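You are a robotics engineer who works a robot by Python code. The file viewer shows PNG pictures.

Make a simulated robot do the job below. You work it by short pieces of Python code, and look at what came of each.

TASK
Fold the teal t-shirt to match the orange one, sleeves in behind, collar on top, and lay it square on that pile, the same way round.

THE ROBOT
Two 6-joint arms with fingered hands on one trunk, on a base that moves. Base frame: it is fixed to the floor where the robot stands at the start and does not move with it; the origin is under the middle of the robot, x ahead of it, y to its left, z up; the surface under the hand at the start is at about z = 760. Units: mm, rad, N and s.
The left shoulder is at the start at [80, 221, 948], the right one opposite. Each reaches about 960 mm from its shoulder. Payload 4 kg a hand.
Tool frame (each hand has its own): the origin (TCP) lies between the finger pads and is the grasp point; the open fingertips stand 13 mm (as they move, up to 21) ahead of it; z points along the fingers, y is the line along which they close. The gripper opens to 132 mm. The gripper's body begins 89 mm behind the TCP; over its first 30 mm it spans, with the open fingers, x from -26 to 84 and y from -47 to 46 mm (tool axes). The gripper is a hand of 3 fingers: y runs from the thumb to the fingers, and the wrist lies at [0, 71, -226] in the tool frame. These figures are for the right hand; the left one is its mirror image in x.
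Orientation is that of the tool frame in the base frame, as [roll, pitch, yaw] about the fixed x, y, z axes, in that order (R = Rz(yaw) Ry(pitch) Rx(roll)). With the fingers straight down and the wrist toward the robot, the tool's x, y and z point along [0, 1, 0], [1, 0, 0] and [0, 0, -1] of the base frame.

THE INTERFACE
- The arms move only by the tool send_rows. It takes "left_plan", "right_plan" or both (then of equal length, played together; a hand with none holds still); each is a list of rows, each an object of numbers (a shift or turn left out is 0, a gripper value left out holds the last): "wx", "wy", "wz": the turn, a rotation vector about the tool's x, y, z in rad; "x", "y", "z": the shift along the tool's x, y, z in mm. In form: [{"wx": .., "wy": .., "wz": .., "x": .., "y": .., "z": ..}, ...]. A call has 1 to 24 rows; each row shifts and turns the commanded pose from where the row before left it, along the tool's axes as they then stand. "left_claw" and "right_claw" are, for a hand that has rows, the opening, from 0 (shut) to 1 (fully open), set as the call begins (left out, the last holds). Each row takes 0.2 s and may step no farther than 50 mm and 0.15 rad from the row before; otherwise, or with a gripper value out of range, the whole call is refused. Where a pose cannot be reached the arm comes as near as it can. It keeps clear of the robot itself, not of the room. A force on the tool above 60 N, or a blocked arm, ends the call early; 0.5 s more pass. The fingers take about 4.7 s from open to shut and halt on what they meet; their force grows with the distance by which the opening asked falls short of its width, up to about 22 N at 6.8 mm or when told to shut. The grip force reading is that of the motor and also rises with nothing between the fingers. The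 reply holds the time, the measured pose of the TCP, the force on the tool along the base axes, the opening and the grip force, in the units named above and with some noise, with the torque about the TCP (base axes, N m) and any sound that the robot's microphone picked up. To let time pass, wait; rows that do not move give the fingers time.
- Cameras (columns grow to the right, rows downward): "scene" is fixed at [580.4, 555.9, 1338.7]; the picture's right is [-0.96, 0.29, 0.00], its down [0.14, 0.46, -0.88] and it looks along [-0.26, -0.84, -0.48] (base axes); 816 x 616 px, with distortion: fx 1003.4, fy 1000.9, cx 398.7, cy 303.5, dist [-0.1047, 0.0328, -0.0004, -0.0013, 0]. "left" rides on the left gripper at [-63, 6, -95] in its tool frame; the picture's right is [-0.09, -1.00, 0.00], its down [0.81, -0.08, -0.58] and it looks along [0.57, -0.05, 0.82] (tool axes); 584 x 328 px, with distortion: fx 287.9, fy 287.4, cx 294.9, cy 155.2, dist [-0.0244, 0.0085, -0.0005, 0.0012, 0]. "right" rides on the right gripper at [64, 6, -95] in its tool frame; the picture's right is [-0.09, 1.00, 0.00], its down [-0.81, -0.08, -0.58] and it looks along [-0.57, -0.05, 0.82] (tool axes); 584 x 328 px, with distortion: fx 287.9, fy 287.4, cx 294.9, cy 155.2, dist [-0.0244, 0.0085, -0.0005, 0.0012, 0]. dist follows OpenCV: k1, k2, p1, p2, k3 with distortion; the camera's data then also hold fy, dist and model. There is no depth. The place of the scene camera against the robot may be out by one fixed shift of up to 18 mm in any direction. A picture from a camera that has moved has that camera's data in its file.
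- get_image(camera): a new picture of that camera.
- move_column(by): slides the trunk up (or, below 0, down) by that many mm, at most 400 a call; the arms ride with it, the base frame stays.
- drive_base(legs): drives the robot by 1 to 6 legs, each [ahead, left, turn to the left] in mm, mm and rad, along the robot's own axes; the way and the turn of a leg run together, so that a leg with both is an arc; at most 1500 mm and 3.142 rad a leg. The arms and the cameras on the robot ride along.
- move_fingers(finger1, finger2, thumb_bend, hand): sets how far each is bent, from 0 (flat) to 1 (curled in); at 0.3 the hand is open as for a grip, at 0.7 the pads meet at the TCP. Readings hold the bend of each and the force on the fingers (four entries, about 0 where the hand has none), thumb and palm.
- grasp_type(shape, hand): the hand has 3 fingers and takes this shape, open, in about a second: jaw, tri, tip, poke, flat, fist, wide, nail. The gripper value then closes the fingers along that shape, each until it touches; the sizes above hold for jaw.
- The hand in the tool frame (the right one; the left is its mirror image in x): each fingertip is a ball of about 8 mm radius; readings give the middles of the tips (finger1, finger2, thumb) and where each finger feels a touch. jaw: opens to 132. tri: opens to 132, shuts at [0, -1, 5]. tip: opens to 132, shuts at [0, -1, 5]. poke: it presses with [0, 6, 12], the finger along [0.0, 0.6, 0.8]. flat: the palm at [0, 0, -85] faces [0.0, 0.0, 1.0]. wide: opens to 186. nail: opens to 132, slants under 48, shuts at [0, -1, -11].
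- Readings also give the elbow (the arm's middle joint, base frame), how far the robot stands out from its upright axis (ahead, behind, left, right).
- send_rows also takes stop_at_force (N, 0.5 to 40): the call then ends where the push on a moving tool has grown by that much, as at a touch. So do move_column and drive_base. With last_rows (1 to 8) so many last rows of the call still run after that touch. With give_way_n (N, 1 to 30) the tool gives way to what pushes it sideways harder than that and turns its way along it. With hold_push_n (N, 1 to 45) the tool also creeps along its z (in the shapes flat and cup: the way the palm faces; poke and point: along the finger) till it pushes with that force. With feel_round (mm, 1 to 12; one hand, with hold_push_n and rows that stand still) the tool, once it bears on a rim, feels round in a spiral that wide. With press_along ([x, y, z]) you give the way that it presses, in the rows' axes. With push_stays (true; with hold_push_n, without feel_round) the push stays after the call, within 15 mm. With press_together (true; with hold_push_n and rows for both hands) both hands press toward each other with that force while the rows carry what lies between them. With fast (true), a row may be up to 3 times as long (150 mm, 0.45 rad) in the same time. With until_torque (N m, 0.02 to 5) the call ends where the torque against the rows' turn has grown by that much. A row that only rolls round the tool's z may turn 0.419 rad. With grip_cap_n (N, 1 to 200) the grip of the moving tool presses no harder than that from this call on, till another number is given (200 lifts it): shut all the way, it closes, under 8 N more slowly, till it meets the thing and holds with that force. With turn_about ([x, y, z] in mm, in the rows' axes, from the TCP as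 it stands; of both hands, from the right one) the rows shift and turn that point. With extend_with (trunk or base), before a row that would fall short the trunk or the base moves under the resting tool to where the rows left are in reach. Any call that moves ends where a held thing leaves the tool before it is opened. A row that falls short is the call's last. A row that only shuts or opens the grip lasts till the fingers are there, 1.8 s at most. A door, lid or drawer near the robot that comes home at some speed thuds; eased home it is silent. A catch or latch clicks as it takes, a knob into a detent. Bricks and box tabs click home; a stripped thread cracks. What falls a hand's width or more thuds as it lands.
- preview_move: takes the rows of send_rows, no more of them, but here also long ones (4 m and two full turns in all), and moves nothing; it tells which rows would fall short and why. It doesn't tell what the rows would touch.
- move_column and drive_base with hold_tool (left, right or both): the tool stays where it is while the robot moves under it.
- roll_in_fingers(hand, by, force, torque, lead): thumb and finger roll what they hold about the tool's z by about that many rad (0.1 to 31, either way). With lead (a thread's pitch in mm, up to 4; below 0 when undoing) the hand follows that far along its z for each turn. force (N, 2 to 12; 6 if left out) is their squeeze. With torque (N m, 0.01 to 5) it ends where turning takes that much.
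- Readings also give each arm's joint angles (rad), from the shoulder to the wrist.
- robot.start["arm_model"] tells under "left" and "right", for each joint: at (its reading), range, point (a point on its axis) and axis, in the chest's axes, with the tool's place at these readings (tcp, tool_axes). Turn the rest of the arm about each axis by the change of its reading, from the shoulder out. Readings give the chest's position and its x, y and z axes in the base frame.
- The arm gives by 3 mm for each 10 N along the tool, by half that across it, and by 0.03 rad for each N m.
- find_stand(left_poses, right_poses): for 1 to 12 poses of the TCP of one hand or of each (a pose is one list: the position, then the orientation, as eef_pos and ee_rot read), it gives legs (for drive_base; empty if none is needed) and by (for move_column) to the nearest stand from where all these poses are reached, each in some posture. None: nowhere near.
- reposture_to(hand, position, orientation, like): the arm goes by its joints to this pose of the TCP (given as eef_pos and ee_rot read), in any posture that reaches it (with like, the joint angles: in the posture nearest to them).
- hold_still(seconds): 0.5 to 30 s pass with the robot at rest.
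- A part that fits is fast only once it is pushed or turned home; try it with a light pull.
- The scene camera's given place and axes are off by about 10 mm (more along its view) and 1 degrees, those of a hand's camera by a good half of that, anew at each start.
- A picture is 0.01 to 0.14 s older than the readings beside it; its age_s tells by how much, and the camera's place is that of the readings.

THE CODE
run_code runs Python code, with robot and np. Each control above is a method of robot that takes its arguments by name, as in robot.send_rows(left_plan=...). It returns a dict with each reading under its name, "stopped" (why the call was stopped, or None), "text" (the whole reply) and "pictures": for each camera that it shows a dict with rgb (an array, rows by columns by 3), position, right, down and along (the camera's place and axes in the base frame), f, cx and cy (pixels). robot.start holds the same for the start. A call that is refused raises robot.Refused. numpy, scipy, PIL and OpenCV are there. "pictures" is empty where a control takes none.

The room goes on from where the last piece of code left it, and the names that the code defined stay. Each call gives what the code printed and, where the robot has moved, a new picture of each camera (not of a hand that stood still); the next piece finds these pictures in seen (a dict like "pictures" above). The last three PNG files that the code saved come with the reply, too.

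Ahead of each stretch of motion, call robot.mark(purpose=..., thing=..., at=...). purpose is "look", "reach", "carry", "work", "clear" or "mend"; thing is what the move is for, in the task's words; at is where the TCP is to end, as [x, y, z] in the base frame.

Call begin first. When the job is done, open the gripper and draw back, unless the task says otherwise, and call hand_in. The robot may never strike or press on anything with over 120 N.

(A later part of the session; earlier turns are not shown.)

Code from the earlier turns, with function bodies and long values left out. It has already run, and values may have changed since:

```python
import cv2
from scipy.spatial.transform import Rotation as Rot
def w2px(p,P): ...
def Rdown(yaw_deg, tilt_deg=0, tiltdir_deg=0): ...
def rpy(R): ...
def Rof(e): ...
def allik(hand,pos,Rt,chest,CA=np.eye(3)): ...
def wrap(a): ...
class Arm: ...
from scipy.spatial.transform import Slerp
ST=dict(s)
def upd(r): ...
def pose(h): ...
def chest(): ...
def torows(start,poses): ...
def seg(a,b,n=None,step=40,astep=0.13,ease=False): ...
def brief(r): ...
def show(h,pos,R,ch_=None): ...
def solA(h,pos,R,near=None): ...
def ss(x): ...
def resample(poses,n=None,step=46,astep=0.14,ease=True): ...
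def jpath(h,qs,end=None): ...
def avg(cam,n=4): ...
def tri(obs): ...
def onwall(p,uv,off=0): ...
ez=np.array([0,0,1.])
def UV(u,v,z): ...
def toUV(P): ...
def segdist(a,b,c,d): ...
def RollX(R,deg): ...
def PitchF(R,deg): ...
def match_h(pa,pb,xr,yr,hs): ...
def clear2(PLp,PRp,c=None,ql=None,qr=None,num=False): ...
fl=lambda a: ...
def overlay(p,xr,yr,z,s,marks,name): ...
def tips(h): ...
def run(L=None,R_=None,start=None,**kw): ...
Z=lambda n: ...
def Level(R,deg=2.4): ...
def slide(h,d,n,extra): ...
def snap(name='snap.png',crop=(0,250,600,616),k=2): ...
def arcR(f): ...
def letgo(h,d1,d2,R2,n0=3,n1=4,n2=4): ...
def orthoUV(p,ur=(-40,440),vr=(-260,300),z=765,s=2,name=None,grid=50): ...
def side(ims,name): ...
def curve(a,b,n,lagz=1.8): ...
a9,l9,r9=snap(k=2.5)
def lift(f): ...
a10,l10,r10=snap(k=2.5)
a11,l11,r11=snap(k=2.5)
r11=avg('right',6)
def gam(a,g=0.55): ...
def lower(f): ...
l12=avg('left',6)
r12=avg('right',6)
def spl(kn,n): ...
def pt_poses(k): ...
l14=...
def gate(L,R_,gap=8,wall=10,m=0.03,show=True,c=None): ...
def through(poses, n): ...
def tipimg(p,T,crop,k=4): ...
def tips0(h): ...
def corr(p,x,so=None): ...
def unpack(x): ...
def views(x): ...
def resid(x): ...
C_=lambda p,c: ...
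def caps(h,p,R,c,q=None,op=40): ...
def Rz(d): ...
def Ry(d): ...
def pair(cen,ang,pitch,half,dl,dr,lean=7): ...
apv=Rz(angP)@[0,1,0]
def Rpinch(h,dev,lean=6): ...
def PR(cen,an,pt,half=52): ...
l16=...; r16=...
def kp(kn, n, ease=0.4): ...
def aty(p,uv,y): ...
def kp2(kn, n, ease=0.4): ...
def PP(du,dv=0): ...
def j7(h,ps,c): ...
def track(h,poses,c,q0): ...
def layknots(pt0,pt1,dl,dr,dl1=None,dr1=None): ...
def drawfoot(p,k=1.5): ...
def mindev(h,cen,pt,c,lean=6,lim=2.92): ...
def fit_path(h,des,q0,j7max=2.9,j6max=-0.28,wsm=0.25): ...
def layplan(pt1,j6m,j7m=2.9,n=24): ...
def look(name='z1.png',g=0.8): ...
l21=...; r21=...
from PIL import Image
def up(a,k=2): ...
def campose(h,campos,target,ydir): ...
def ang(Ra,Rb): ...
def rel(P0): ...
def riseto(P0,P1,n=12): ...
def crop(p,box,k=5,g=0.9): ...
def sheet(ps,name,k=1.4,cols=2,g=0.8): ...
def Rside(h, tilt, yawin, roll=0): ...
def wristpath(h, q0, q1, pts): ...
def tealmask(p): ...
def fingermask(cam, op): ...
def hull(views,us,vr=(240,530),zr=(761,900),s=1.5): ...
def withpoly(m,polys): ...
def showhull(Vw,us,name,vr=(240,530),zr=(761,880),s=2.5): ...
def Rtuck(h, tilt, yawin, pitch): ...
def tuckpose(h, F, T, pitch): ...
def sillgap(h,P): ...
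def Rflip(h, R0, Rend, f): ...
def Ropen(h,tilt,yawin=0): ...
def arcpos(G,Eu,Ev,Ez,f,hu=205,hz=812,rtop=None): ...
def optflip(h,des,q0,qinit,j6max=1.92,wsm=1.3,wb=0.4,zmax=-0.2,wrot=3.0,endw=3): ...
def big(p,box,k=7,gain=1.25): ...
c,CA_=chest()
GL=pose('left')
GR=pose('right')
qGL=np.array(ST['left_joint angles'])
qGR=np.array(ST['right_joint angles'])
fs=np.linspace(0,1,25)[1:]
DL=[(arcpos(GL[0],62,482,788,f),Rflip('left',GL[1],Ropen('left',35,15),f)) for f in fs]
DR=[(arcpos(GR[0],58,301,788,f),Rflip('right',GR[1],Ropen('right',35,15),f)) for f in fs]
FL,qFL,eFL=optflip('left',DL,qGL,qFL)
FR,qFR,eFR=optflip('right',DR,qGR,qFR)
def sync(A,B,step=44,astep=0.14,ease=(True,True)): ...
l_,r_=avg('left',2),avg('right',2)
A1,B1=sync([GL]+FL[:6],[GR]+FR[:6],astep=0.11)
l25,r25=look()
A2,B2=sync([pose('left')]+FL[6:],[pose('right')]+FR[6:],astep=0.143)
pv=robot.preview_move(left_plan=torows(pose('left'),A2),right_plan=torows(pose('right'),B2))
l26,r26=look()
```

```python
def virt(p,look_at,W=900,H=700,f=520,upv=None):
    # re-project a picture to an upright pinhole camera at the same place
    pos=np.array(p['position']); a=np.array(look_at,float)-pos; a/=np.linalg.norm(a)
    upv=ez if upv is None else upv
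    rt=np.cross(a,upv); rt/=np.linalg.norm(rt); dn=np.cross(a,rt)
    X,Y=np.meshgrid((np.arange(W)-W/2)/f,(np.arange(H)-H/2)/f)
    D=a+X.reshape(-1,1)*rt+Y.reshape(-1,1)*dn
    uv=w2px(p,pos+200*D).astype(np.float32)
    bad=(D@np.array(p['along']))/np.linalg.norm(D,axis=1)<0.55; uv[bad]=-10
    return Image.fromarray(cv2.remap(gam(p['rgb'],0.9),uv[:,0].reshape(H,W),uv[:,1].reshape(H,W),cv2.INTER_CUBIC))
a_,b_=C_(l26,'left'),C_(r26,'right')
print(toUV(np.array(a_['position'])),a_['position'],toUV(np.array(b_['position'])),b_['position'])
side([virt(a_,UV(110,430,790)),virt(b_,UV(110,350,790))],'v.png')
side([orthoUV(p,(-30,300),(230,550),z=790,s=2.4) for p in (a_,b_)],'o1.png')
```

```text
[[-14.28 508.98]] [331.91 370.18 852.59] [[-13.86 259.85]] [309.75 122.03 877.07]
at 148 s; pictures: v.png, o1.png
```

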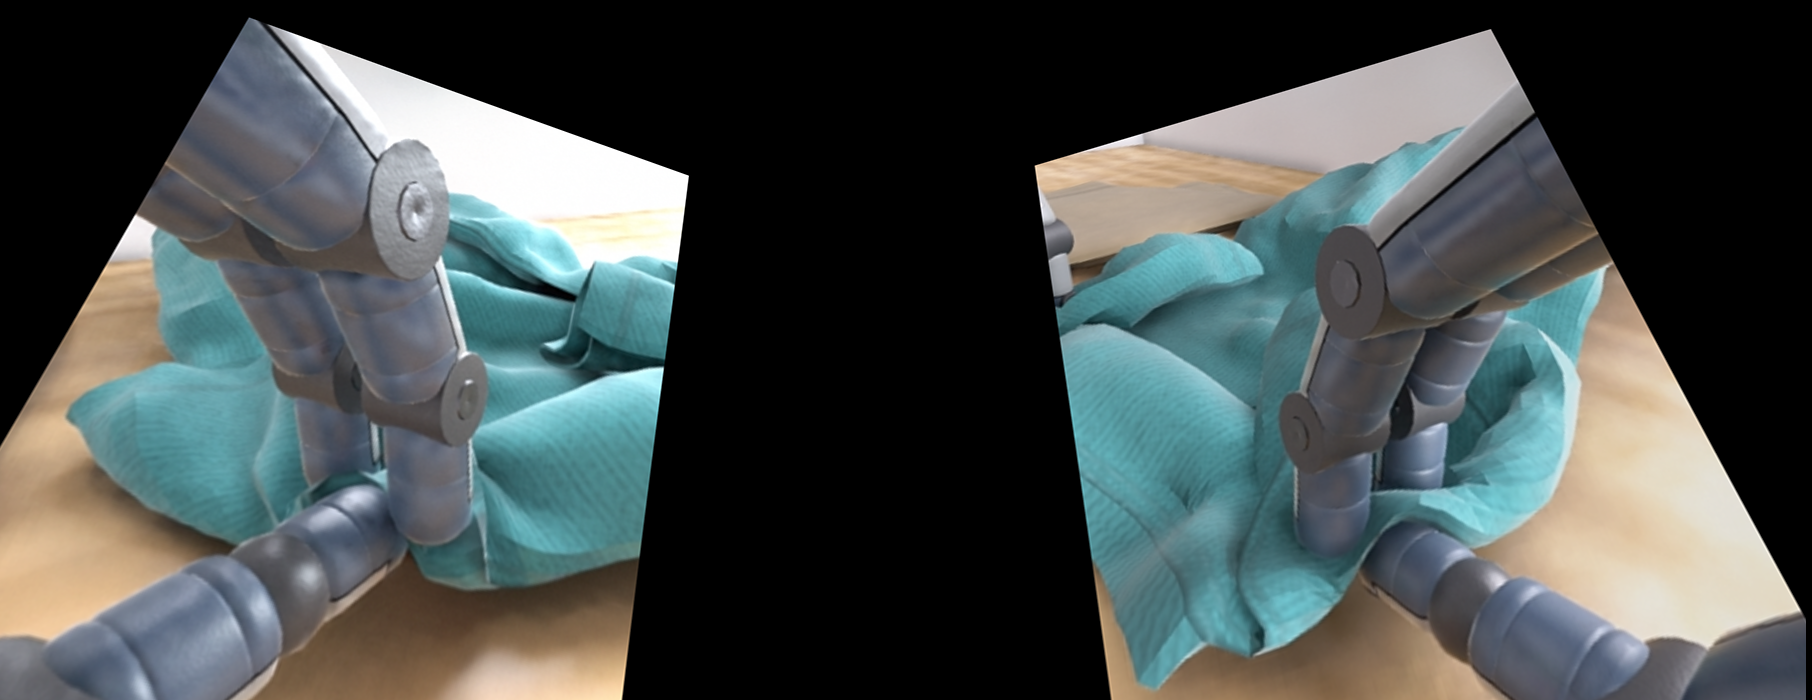

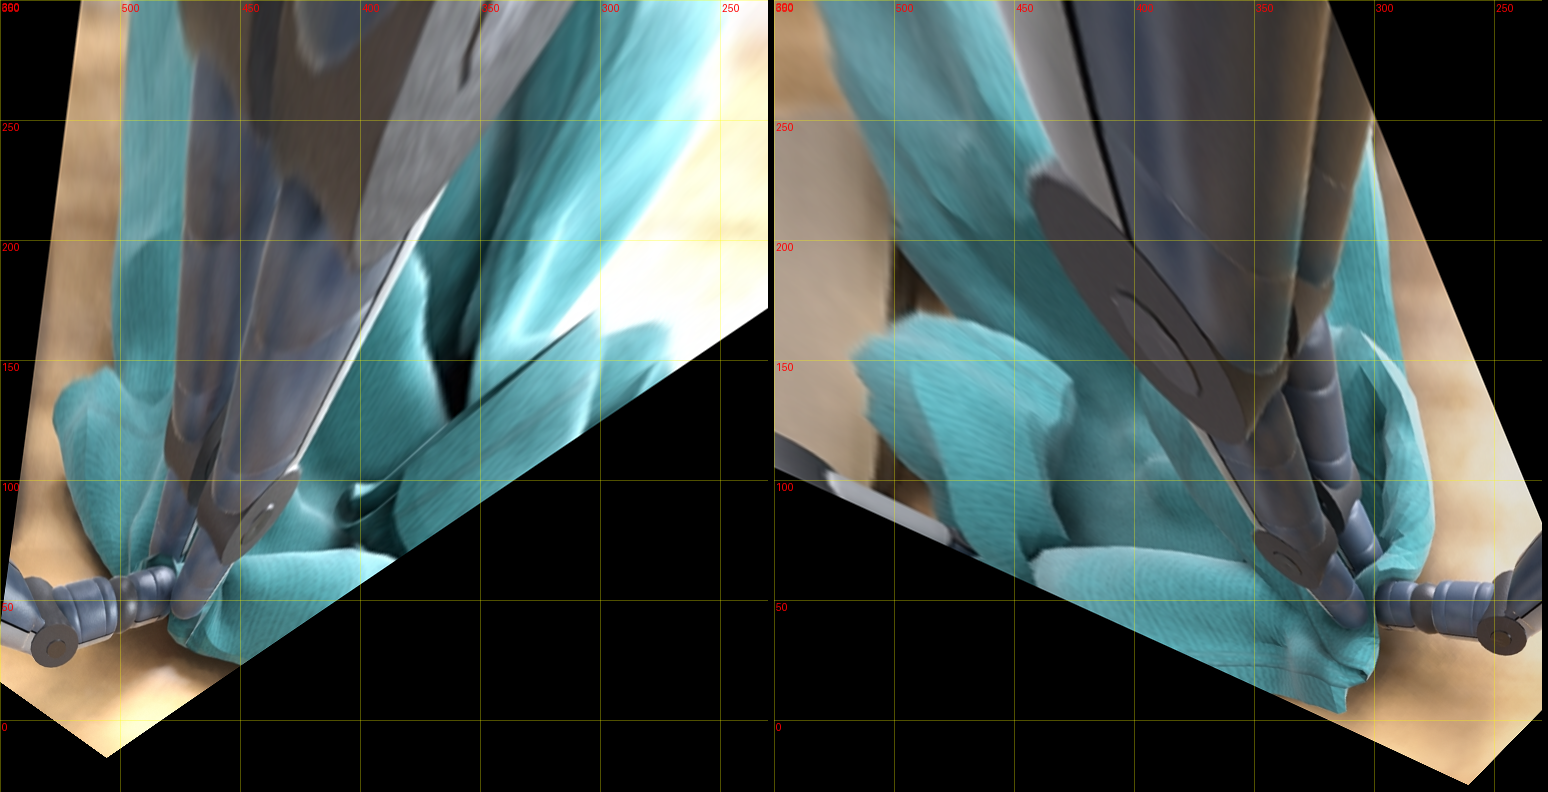

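```python
c,CA_=chest(); P0=pose('left'); print(toUV(P0[0]),P0[0][2],ST['left_opening'])
qL=np.array(ST['left_joint angles']); qR=np.array(ST['right_joint angles'])
HV=(UV(105,455,905),Rside('left',14,0,180))
Rm=seg(P0,HV,4)
k1=(P0[0]+8*apv+4*ez,P0[1]); k2=(P0[0]+22*apv+26*ez,Rm[0][1]); k3=(UV(82,490,868),Rm[2][1])
A=[(P0[0]+1*ez,P0[1]),(P0[0]+2*apv+2*ez,P0[1])]+through([(P0[0]+2*apv+2*ez,P0[1]),k1,k2,k3,HV],12)
qa=track('left',A,c,qL)
for i in range(1,14,3): print(qa[i].round(2),clear2(A[i],pose('right'),c,qa[i],qR))
pv=robot.preview_move(left_plan=torows(P0,A)); print(pv['text'])
assert 'every row is in reach' in pv['text']
robot.mark(purpose='mend',thing='left sleeve of the teal t-shirt',at=[float(x) for x in HV[0]])
r=run(A,None,left_claw=0.5)
l27,r27=look()
a_=C_(l27,'left'); orthoUV(a_,(-30,420),(230,570),z=790,s=2.4,name='o1.png')
```

```text
[[ 61.56 482.06]] 787.7 0.0
[ 0.45 -0.15  0.    1.92  0.08 -1.84 -1.63] gap 102 f/f mL 0.17 mR 0.15 wall 349 272
[ 0.46 -0.15  0.    1.92  0.08 -1.85 -1.64] gap 108 f/f mL 0.16 mR 0.15 wall 349 272
[ 0.41 -0.12  0.    1.99 -0.06 -1.9  -1.73] gap 120 f/f mL 0.11 mR 0.15 wall 351 272
[ 0.16 -0.04  0.    2.12 -0.35 -2.01 -1.84] gap 118 f/f mL -0.01 mR 0.15 wall 312 272
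[-0.04  0.05  0.    2.14 -0.54 -2.11 -1.89] gap 104 f/f mL -0.10 mR 0.15 wall 284 272
left hand would fall short: row 12, 13, 14 (row 12: joint 5 at its end (1 is at the shoulder); short by 18.0 mm and 0.07 rad; the last pose is in reach with the trunk moved by 50.0 mm; with extend_with the robot looks for a place from which the rows are in reach)
left fingertips at the last pose, as now bent (base frame): [[434.0, 299.0, 900.0], [458.0, 297.0, 901.0], [446.0, 310.0, 899.0]]
Traceback (most recent call last):
  File "code89", line 10, in <module>
    assert 'every row is in reach' in pv['text']
           ^^^^^^^^^^^^^^^^^^^^^^^^^^^^^^^^^^^^^
AssertionError
at 149 s; pictures: scene
```

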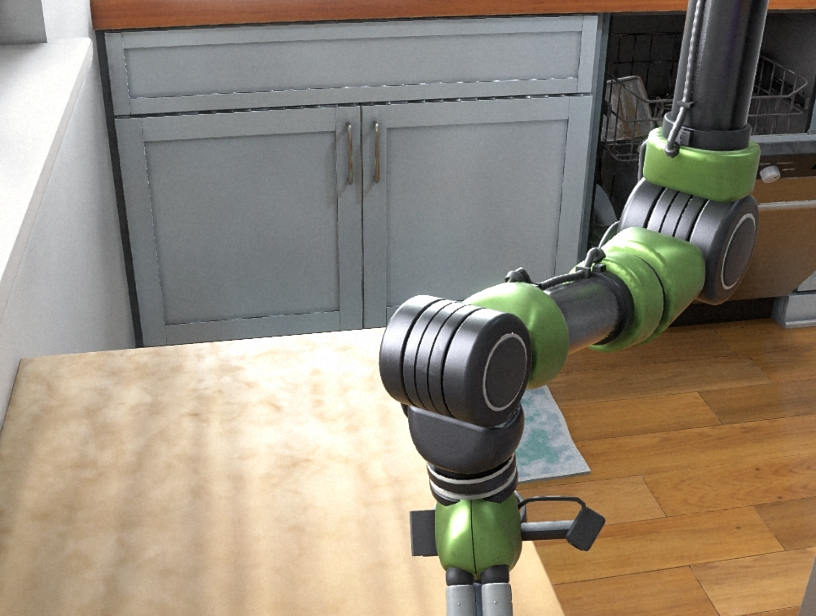

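```python
def Rp(R,deg): return Rot.from_rotvec(-apv*np.radians(deg)).as_matrix()@R
HV=(UV(88,462,895),Rp(Rside('left',14,0,180),14))
Rm=seg(P0,HV,4)
k1=(P0[0]+8*apv+4*ez,P0[1]); k2=(P0[0]+22*apv+26*ez,Rm[0][1]); k3=(UV(74,492,862),Rm[2][1])
A=[(P0[0]+1*ez,P0[1]),(P0[0]+2*apv+2*ez,P0[1])]+through([(P0[0]+2*apv+2*ez,P0[1]),k1,k2,k3,HV],12)
qa=track('left',A,c,qL)
for i in range(1,14,3): print(qa[i].round(2),clear2(A[i],pose('right'),c,qa[i],qR))
pv=robot.preview_move(left_plan=torows(P0,A)); print(pv['text'])
assert 'every row is in reach' in pv['text']
robot.mark(purpose='mend',thing='left sleeve of the teal t-shirt',at=[float(x) for x in HV[0]])
r=run(A,None,left_claw=0.5)
l27,r27=look()
a_=C_(l27,'left'); orthoUV(a_,(-30,420),(230,570),z=790,s=2.4,name='o1.png')
```

```text
[ 0.45 -0.15  0.    1.92  0.08 -1.84 -1.63] gap 102 f/f mL 0.17 mR 0.15 wall 349 272
[ 0.46 -0.15  0.    1.92  0.08 -1.85 -1.64] gap 108 f/f mL 0.16 mR 0.15 wall 349 272
[ 0.42 -0.16  0.    2.03 -0.04 -1.84 -1.73] gap 120 f/f mL 0.17 mR 0.15 wall 352 272
[ 0.2  -0.18  0.    2.23 -0.29 -1.81 -1.78] gap 116 f/f mL 0.20 mR 0.15 wall 342 272
[-0.01 -0.17  0.    2.31 -0.46 -1.85 -1.76] gap 102 f/f mL 0.16 mR 0.15 wall 330 272
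every row is in reach
left fingertips at the last pose, as now bent (base frame): [[419.0, 308.0, 888.0], [442.0, 306.0, 894.0], [432.0, 318.0, 889.0]]
t 157.4 stopped None
left pos [430.1, 314.2, 895.5] rot [2.899, -0.244, -0.047] F [-4.8, 0.1, -4.1] open 66.0 grip 0.1 q [-0.01, -0.164, 0.0, 2.311, -0.464, -1.852, -1.751]
right pos [384.4, 155.5, 788.7] rot [2.435, -0.166, 2.76] F [0.6, -1.0, 1.7] open 0.0 grip 22.0 q [-0.579, -0.079, 0.0, 1.859, 0.147, -1.864, -0.567]
["left joints allow a turn about the tool's z of: [1.222, -0.175]", 'stops so far: 1']
at 157 s; pictures: scene, left, z1.png, o1.png
```

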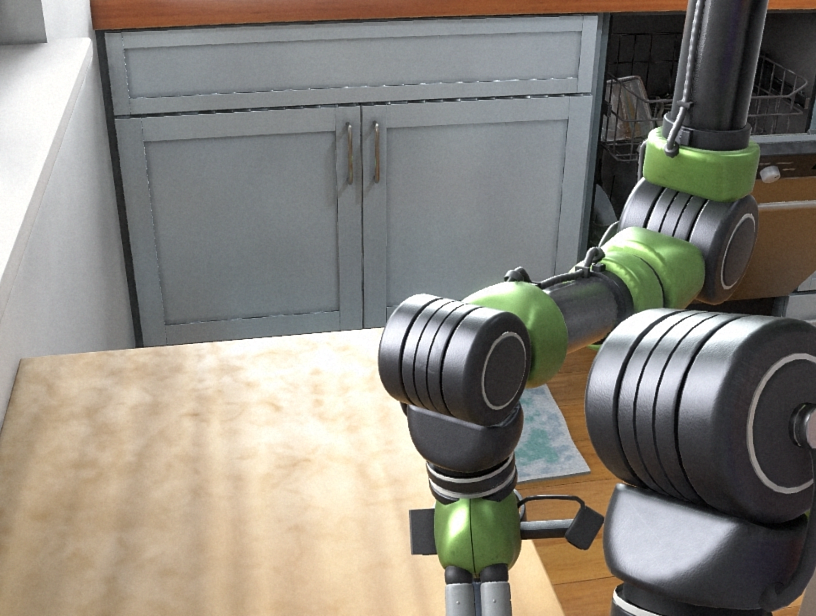

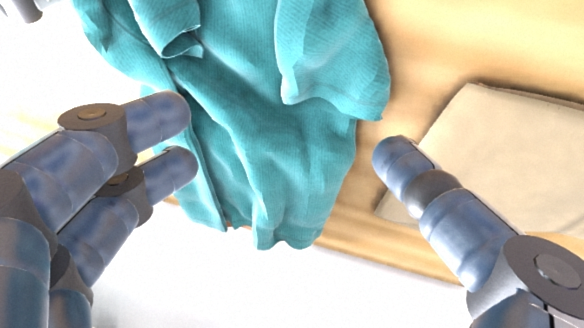

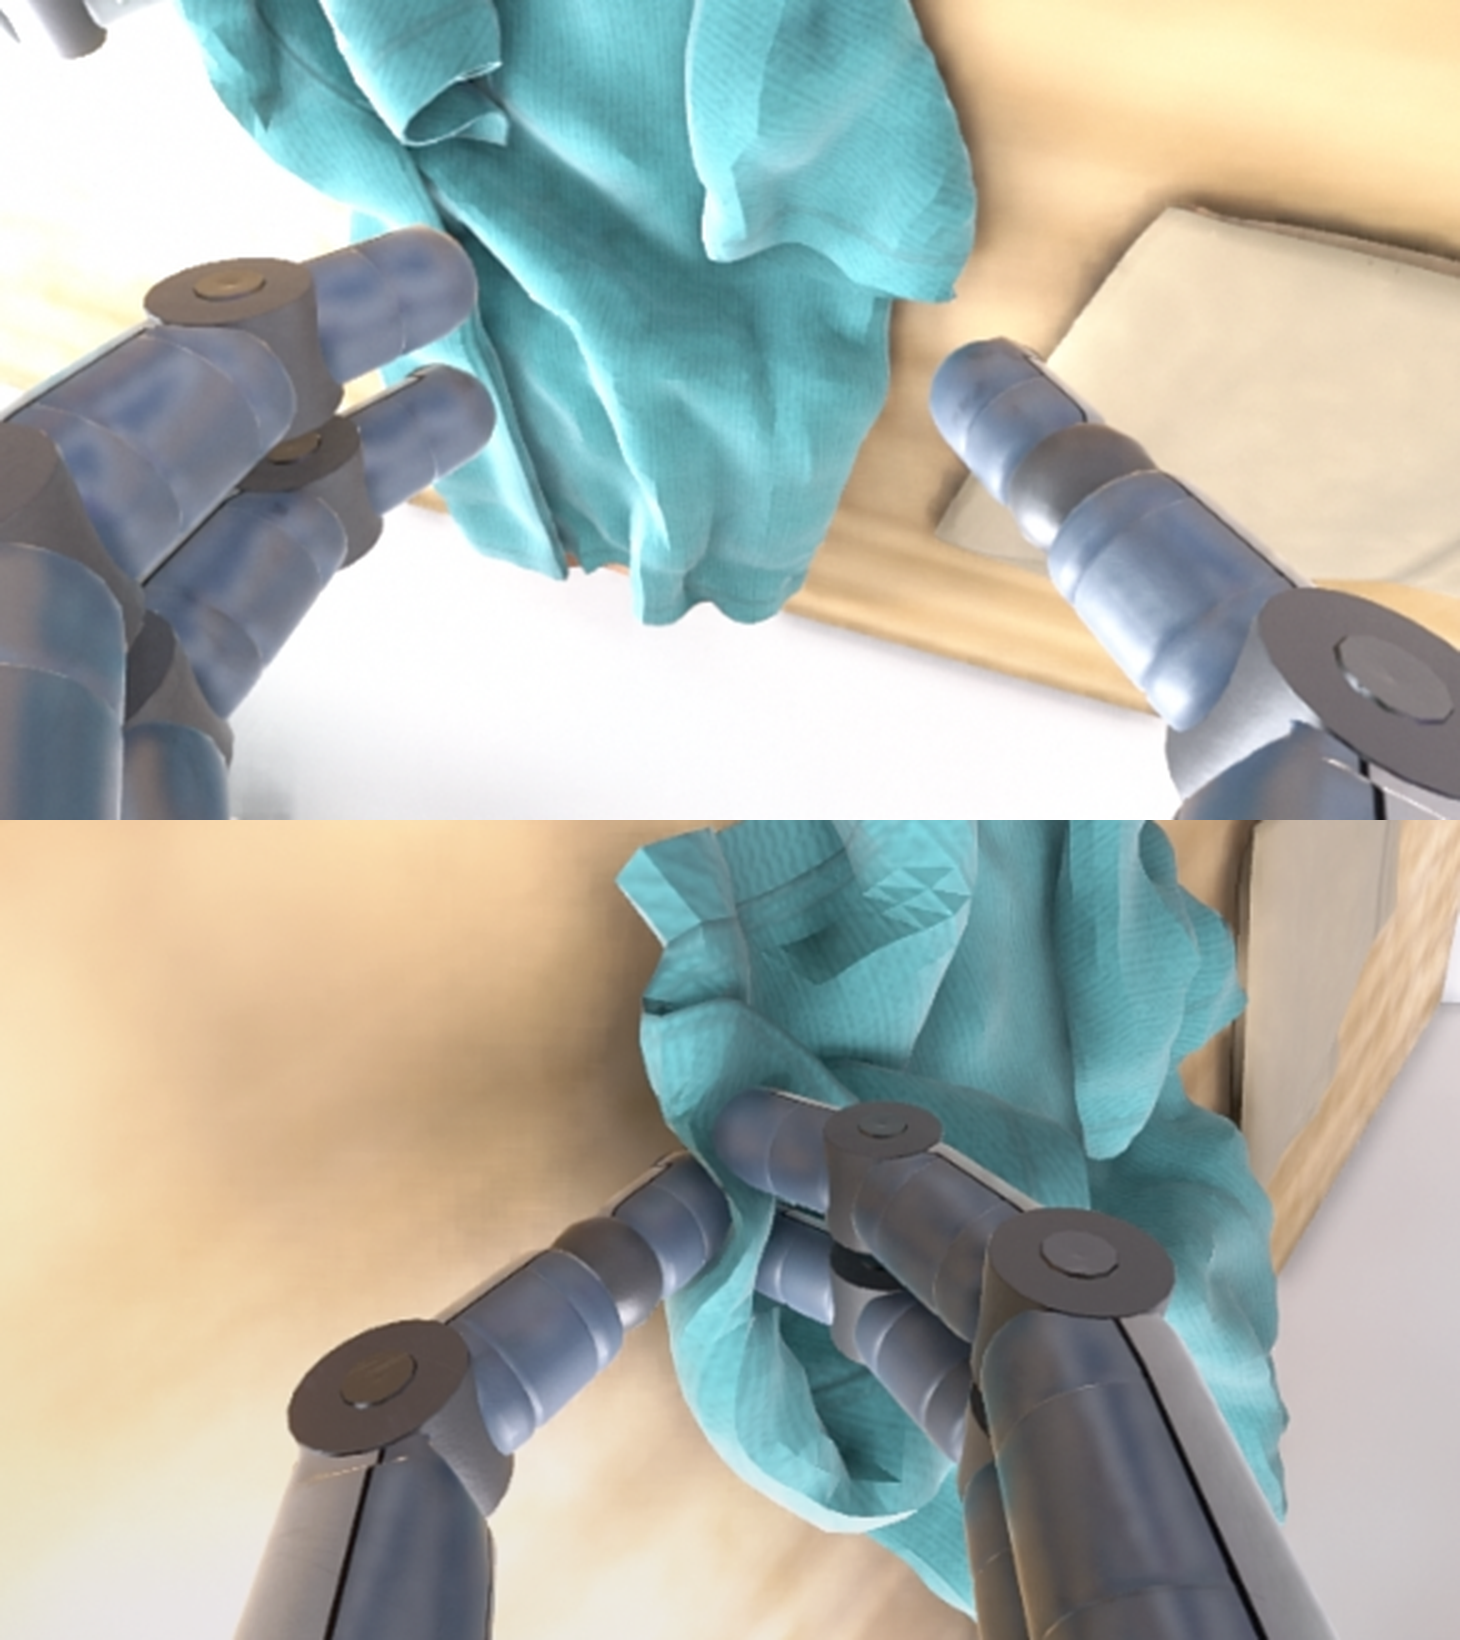

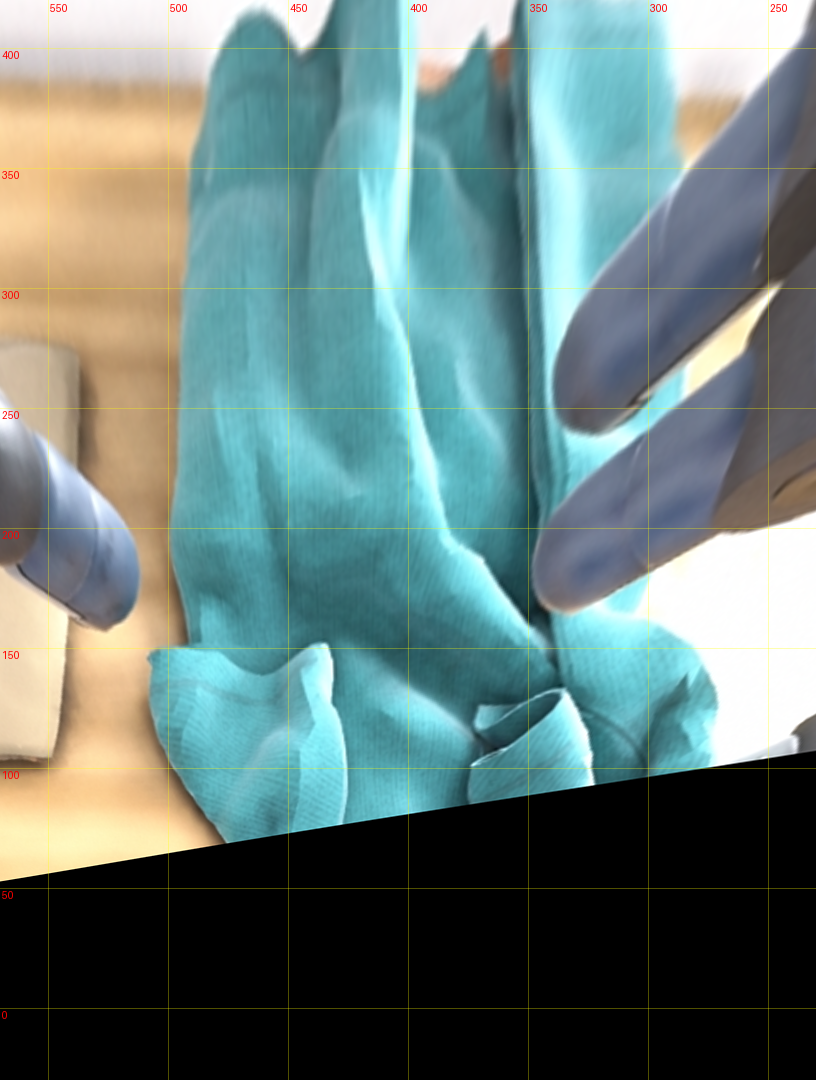

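```python
pa=C_(avg('left',12),'left')
print(toUV(np.array(pa['position'])),pa['position'])
a=pa['rgb'].astype(float)
g=a[...,0]*0.5+a[...,1]*0.5
g=np.clip((g-60)/(215-60),0,1); g=(g*255).astype(np.uint8)
I=Image.fromarray(g).crop((70,0,410,265)).rotate(180); I=I.resize((I.width*4,I.height*4),Image.LANCZOS); I.save('cl.png')
I=Image.fromarray(gam(pa['rgb'],1.3)).crop((70,0,410,265)).rotate(180); I=I.resize((I.width*4,I.height*4),Image.LANCZOS); I.save('cr.png')
pb=C_(avg('right',8),'right')
side([virt(pa,UV(160,410,800),f=620),virt(pb,UV(110,400,790),f=620)],'v.png')
```

```text
[[  8.22 476.94]] [351.41 336.23 960.43]
at 157 s; pictures: cl.png, cr.png, v.png
```

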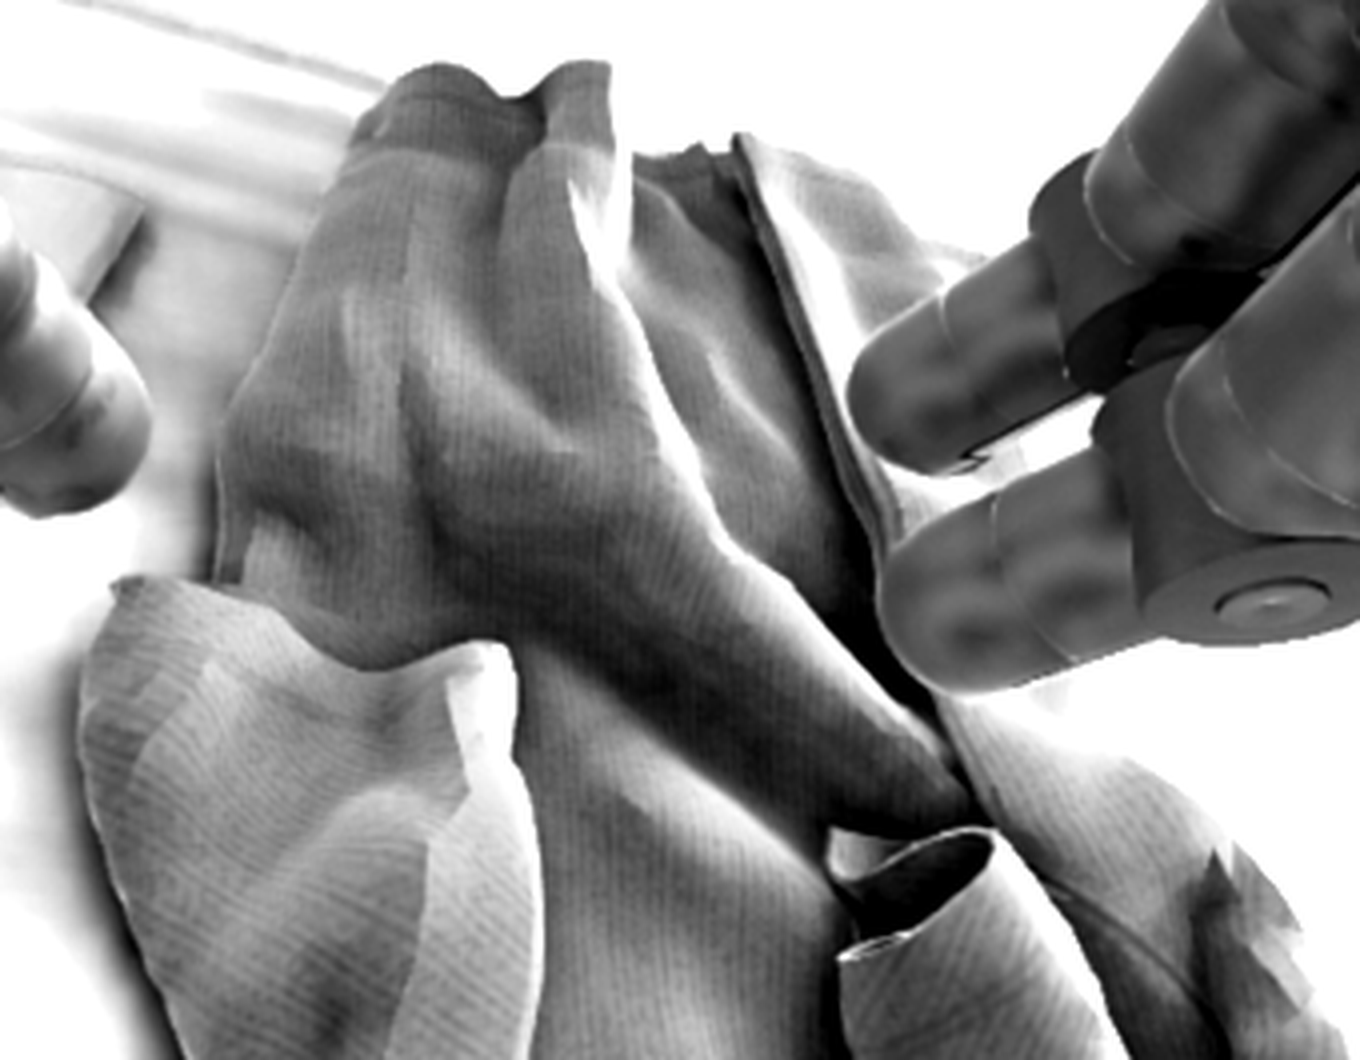

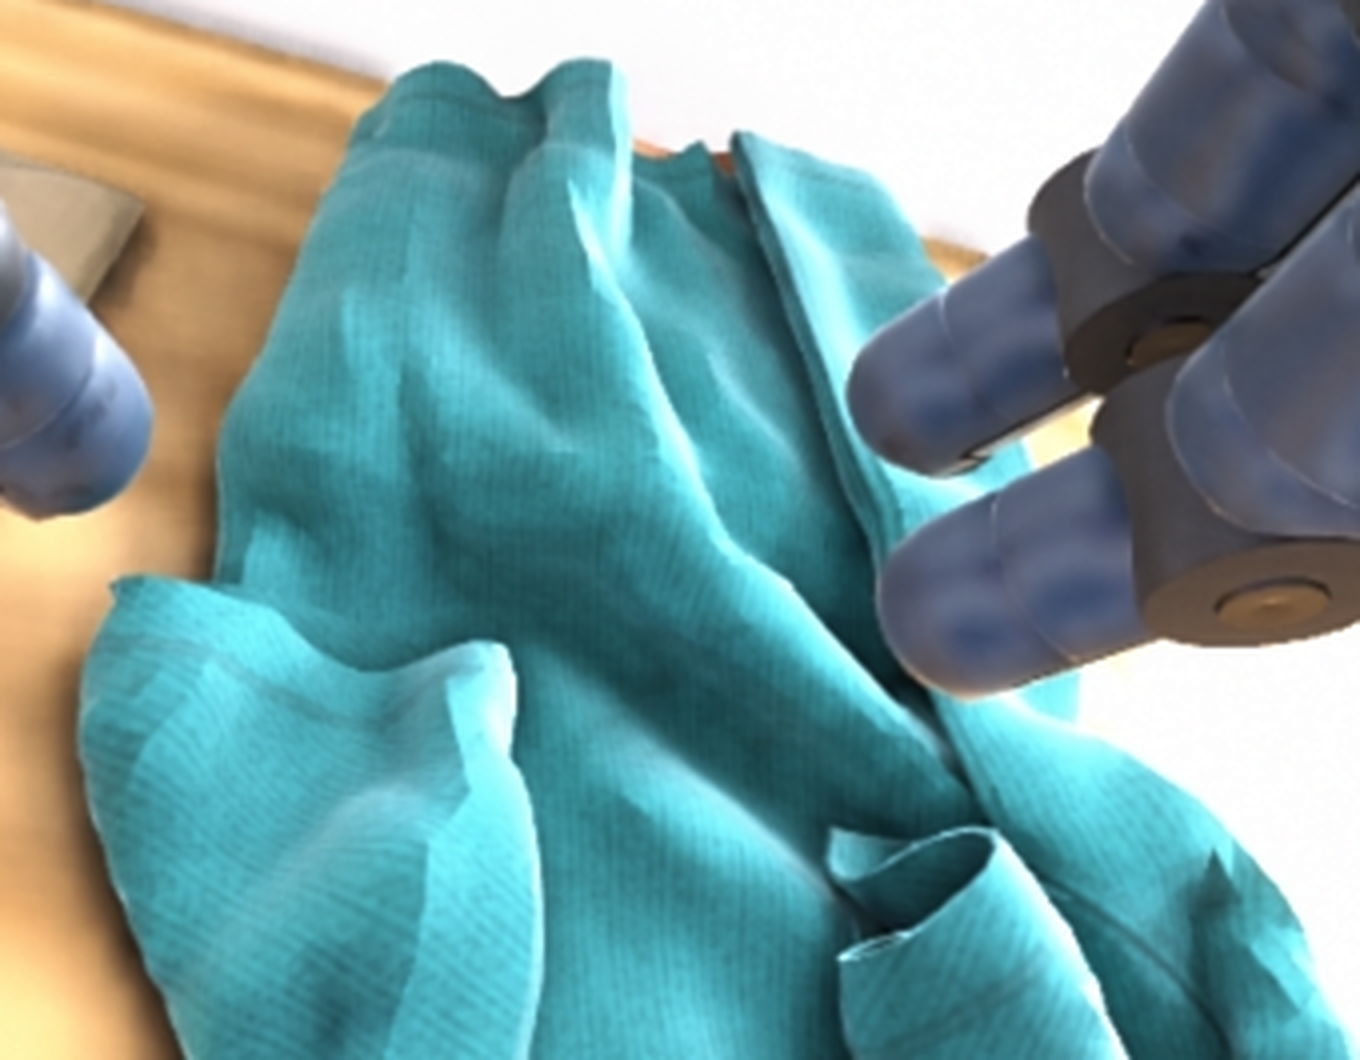

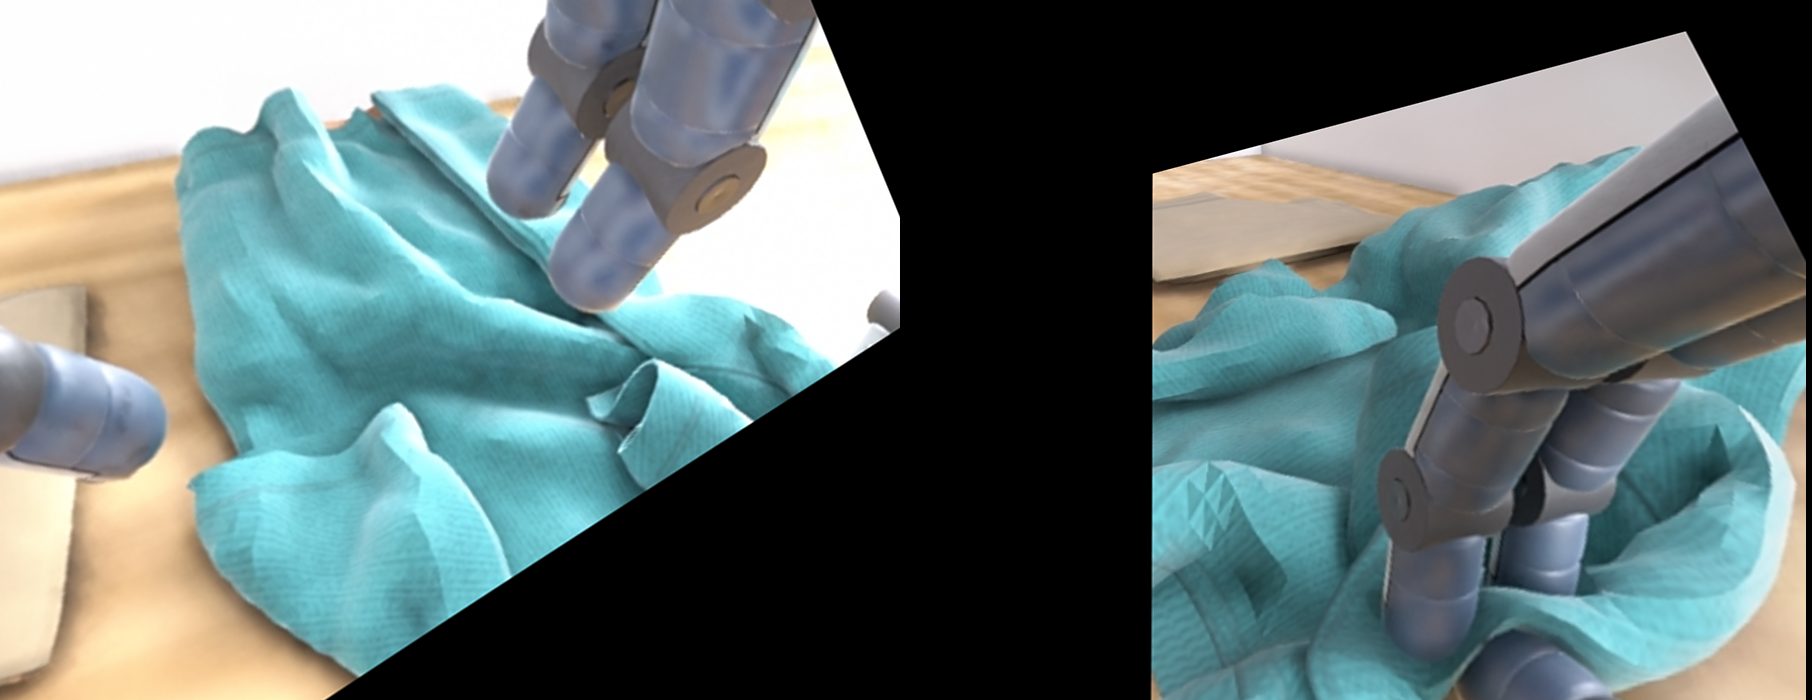

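```python
sheet([l9,r9,l10,r10,l11,r11,l12,r12],'a1.png',k=1.4)
ims=[big(l25,(150,50,300,150),k=8,gain=1.2),big(l14,(240,0,440,200),k=4,gain=1.0)]
side(ims,'zz.png')
sheet([l16,r16,l21,r21],'a2.png',k=1.5)
```

```text
at 157 s; pictures: a1.png, a2.png
```

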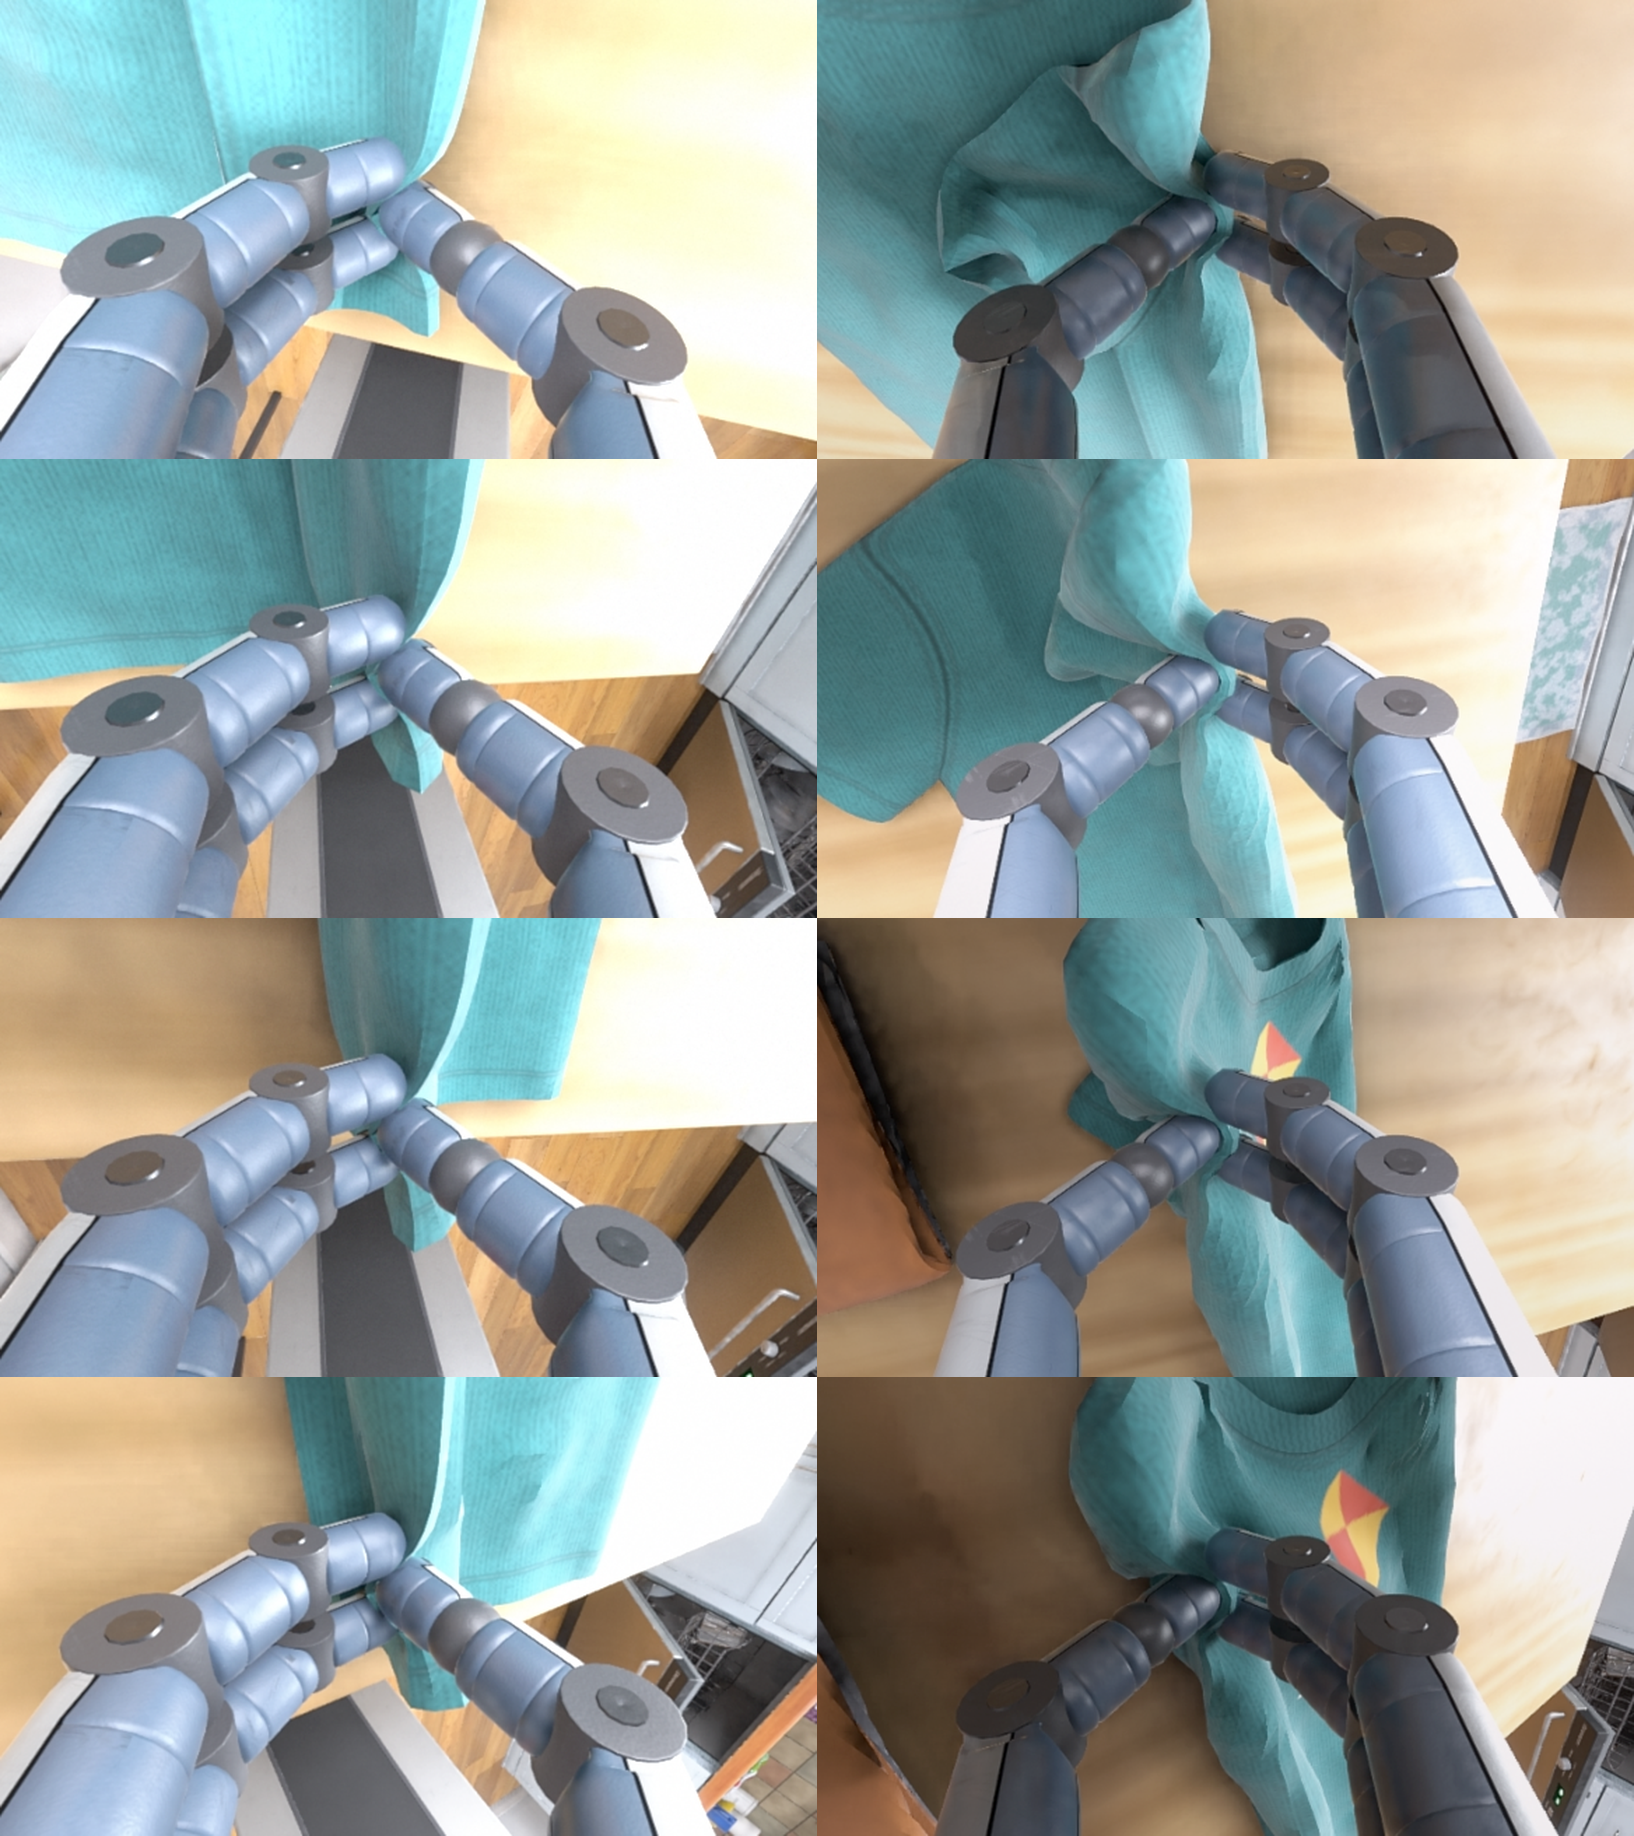

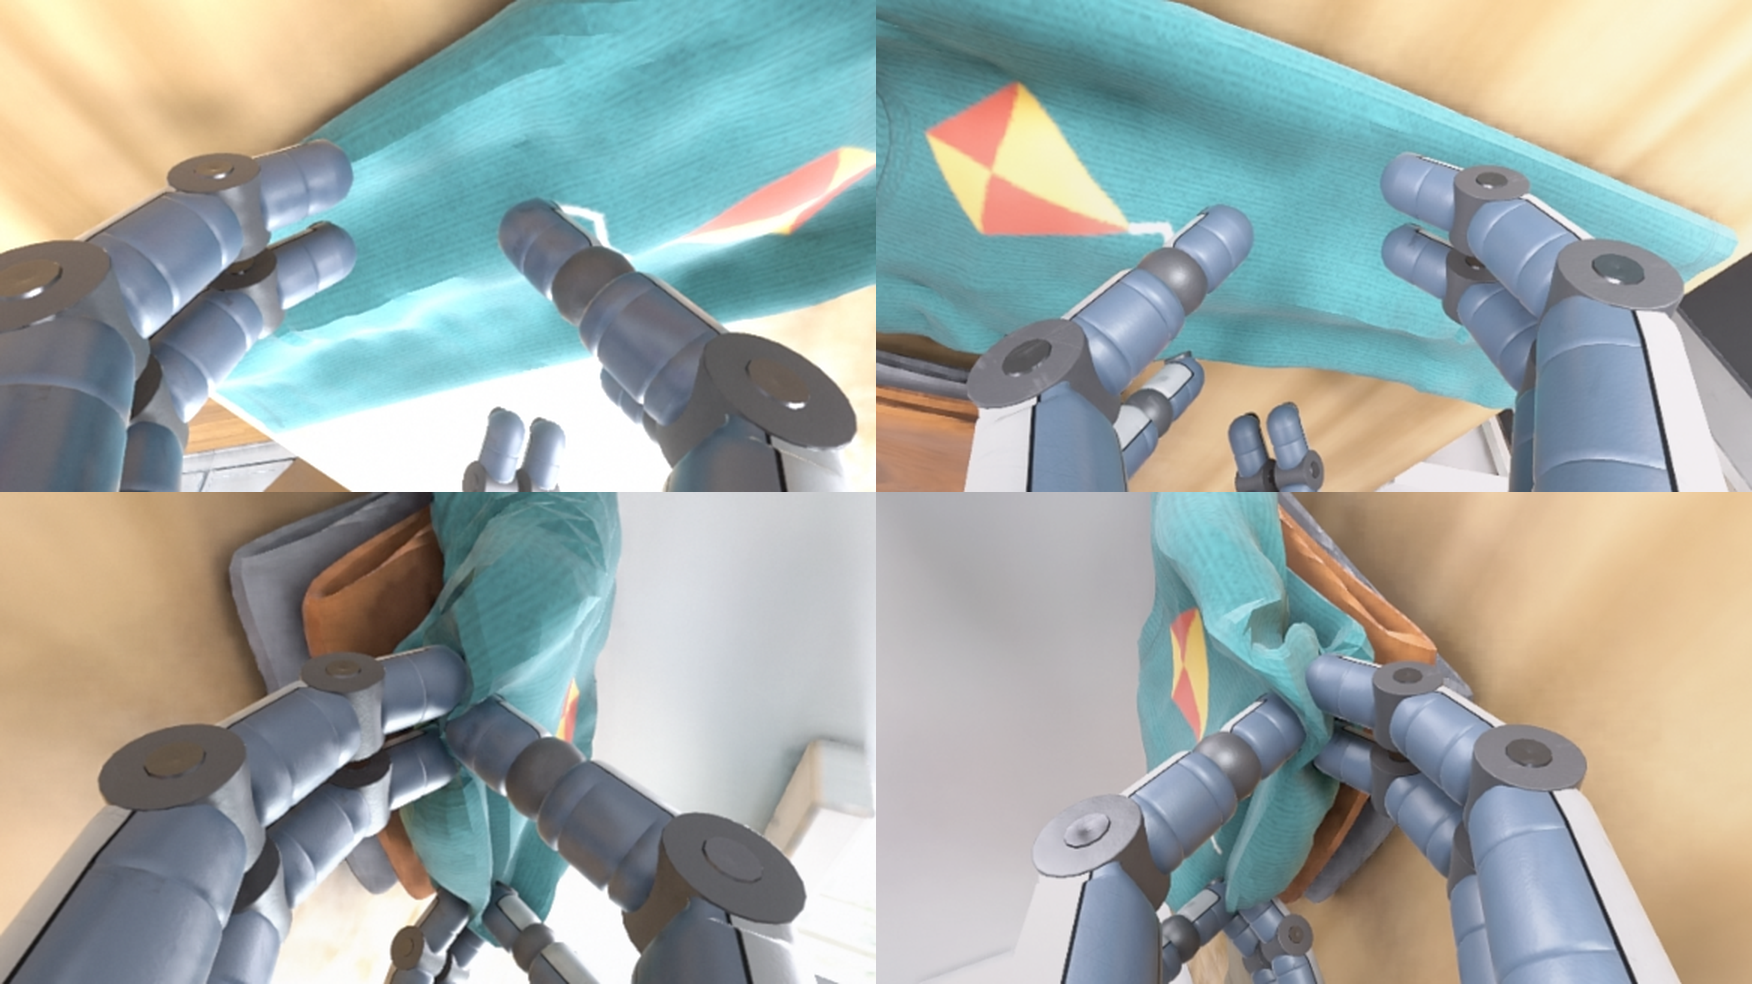

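```python
c,CA_=chest(); P0=pose('right'); qR=np.array(ST['right_joint angles']); qL=np.array(ST['left_joint angles'])
for yi,pit in ((0,0),(0,5),(0,10)):
    T=(UV(22,299,787),Rp(P0[1],pit)); q=track('right',seg(P0,T,4),c,qR)[-1]; print(pit,q.round(2),clear2(pose('left'),T,c,qL,q), T[1][:,0].round(2))
T=(UV(22,299,787),Rp(P0[1],3))
B=seg(P0,T,6,ease=True)
pv=robot.preview_move(right_plan=torows(P0,B)); print(pv['text'])
assert 'every row is in reach' in pv['text']
robot.mark(purpose='mend',thing='right shoulder of the teal t-shirt',at=[float(x) for x in T[0]])
r=run(None,B)
l28,r28=avg('left',8),avg('right',6)
a_=C_(l28,'left'); b_=C_(r28,'right')
side([virt(a_,UV(160,410,800),f=620),virt(b_,UV(90,380,790),f=560)],'v.png')
side([orthoUV(C_(p,'left'),(30,400),(240,560),z=800,s=2.4) for p in (l27,l28)],'o1.png')
```

```text
0 [-0.65 -0.15  0.    1.92  0.15 -1.85 -0.51] gap 113 f/f mL 0.16 mR 0.16 wall 329 307 [-0.92  0.37  0.17]
5 [-0.68 -0.19  0.    1.96  0.09 -1.78 -0.49] gap 115 f/f mL 0.16 mR 0.23 wall 329 325 [-0.93  0.37  0.08]
10 [-0.73 -0.22  0.    1.98  0.03 -1.7  -0.46] gap 116 f/f mL 0.16 mR 0.31 wall 329 342 [-0.93  0.37  0.  ]
every row is in reach
right fingertips at the last pose, as now bent (base frame): [[340.0, 169.0, 787.0], [363.0, 161.0, 785.0], [347.0, 156.0, 778.0]]
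t 159.1 stopped None
left pos [430.4, 314.0, 895.1] rot [2.897, -0.244, -0.046] F [-4.5, 0.3, -4.0] open 66.0 grip 0.1 q [-0.01, -0.162, 0.0, 2.309, -0.463, -1.852, -1.751]
right pos [348.8, 157.5, 786.0] rot [2.422, -0.117, 2.759] F [1.3, -0.4, 1.9] open 0.0 grip 22.1 q [-0.668, -0.173, 0.0, 1.944, 0.115, -1.806, -0.49]
["right joints allow a turn about the tool's z of: [3.491, -2.269]", 'stops so far: 1']
at 159 s; pictures: scene, right, v.png, o1.png
```

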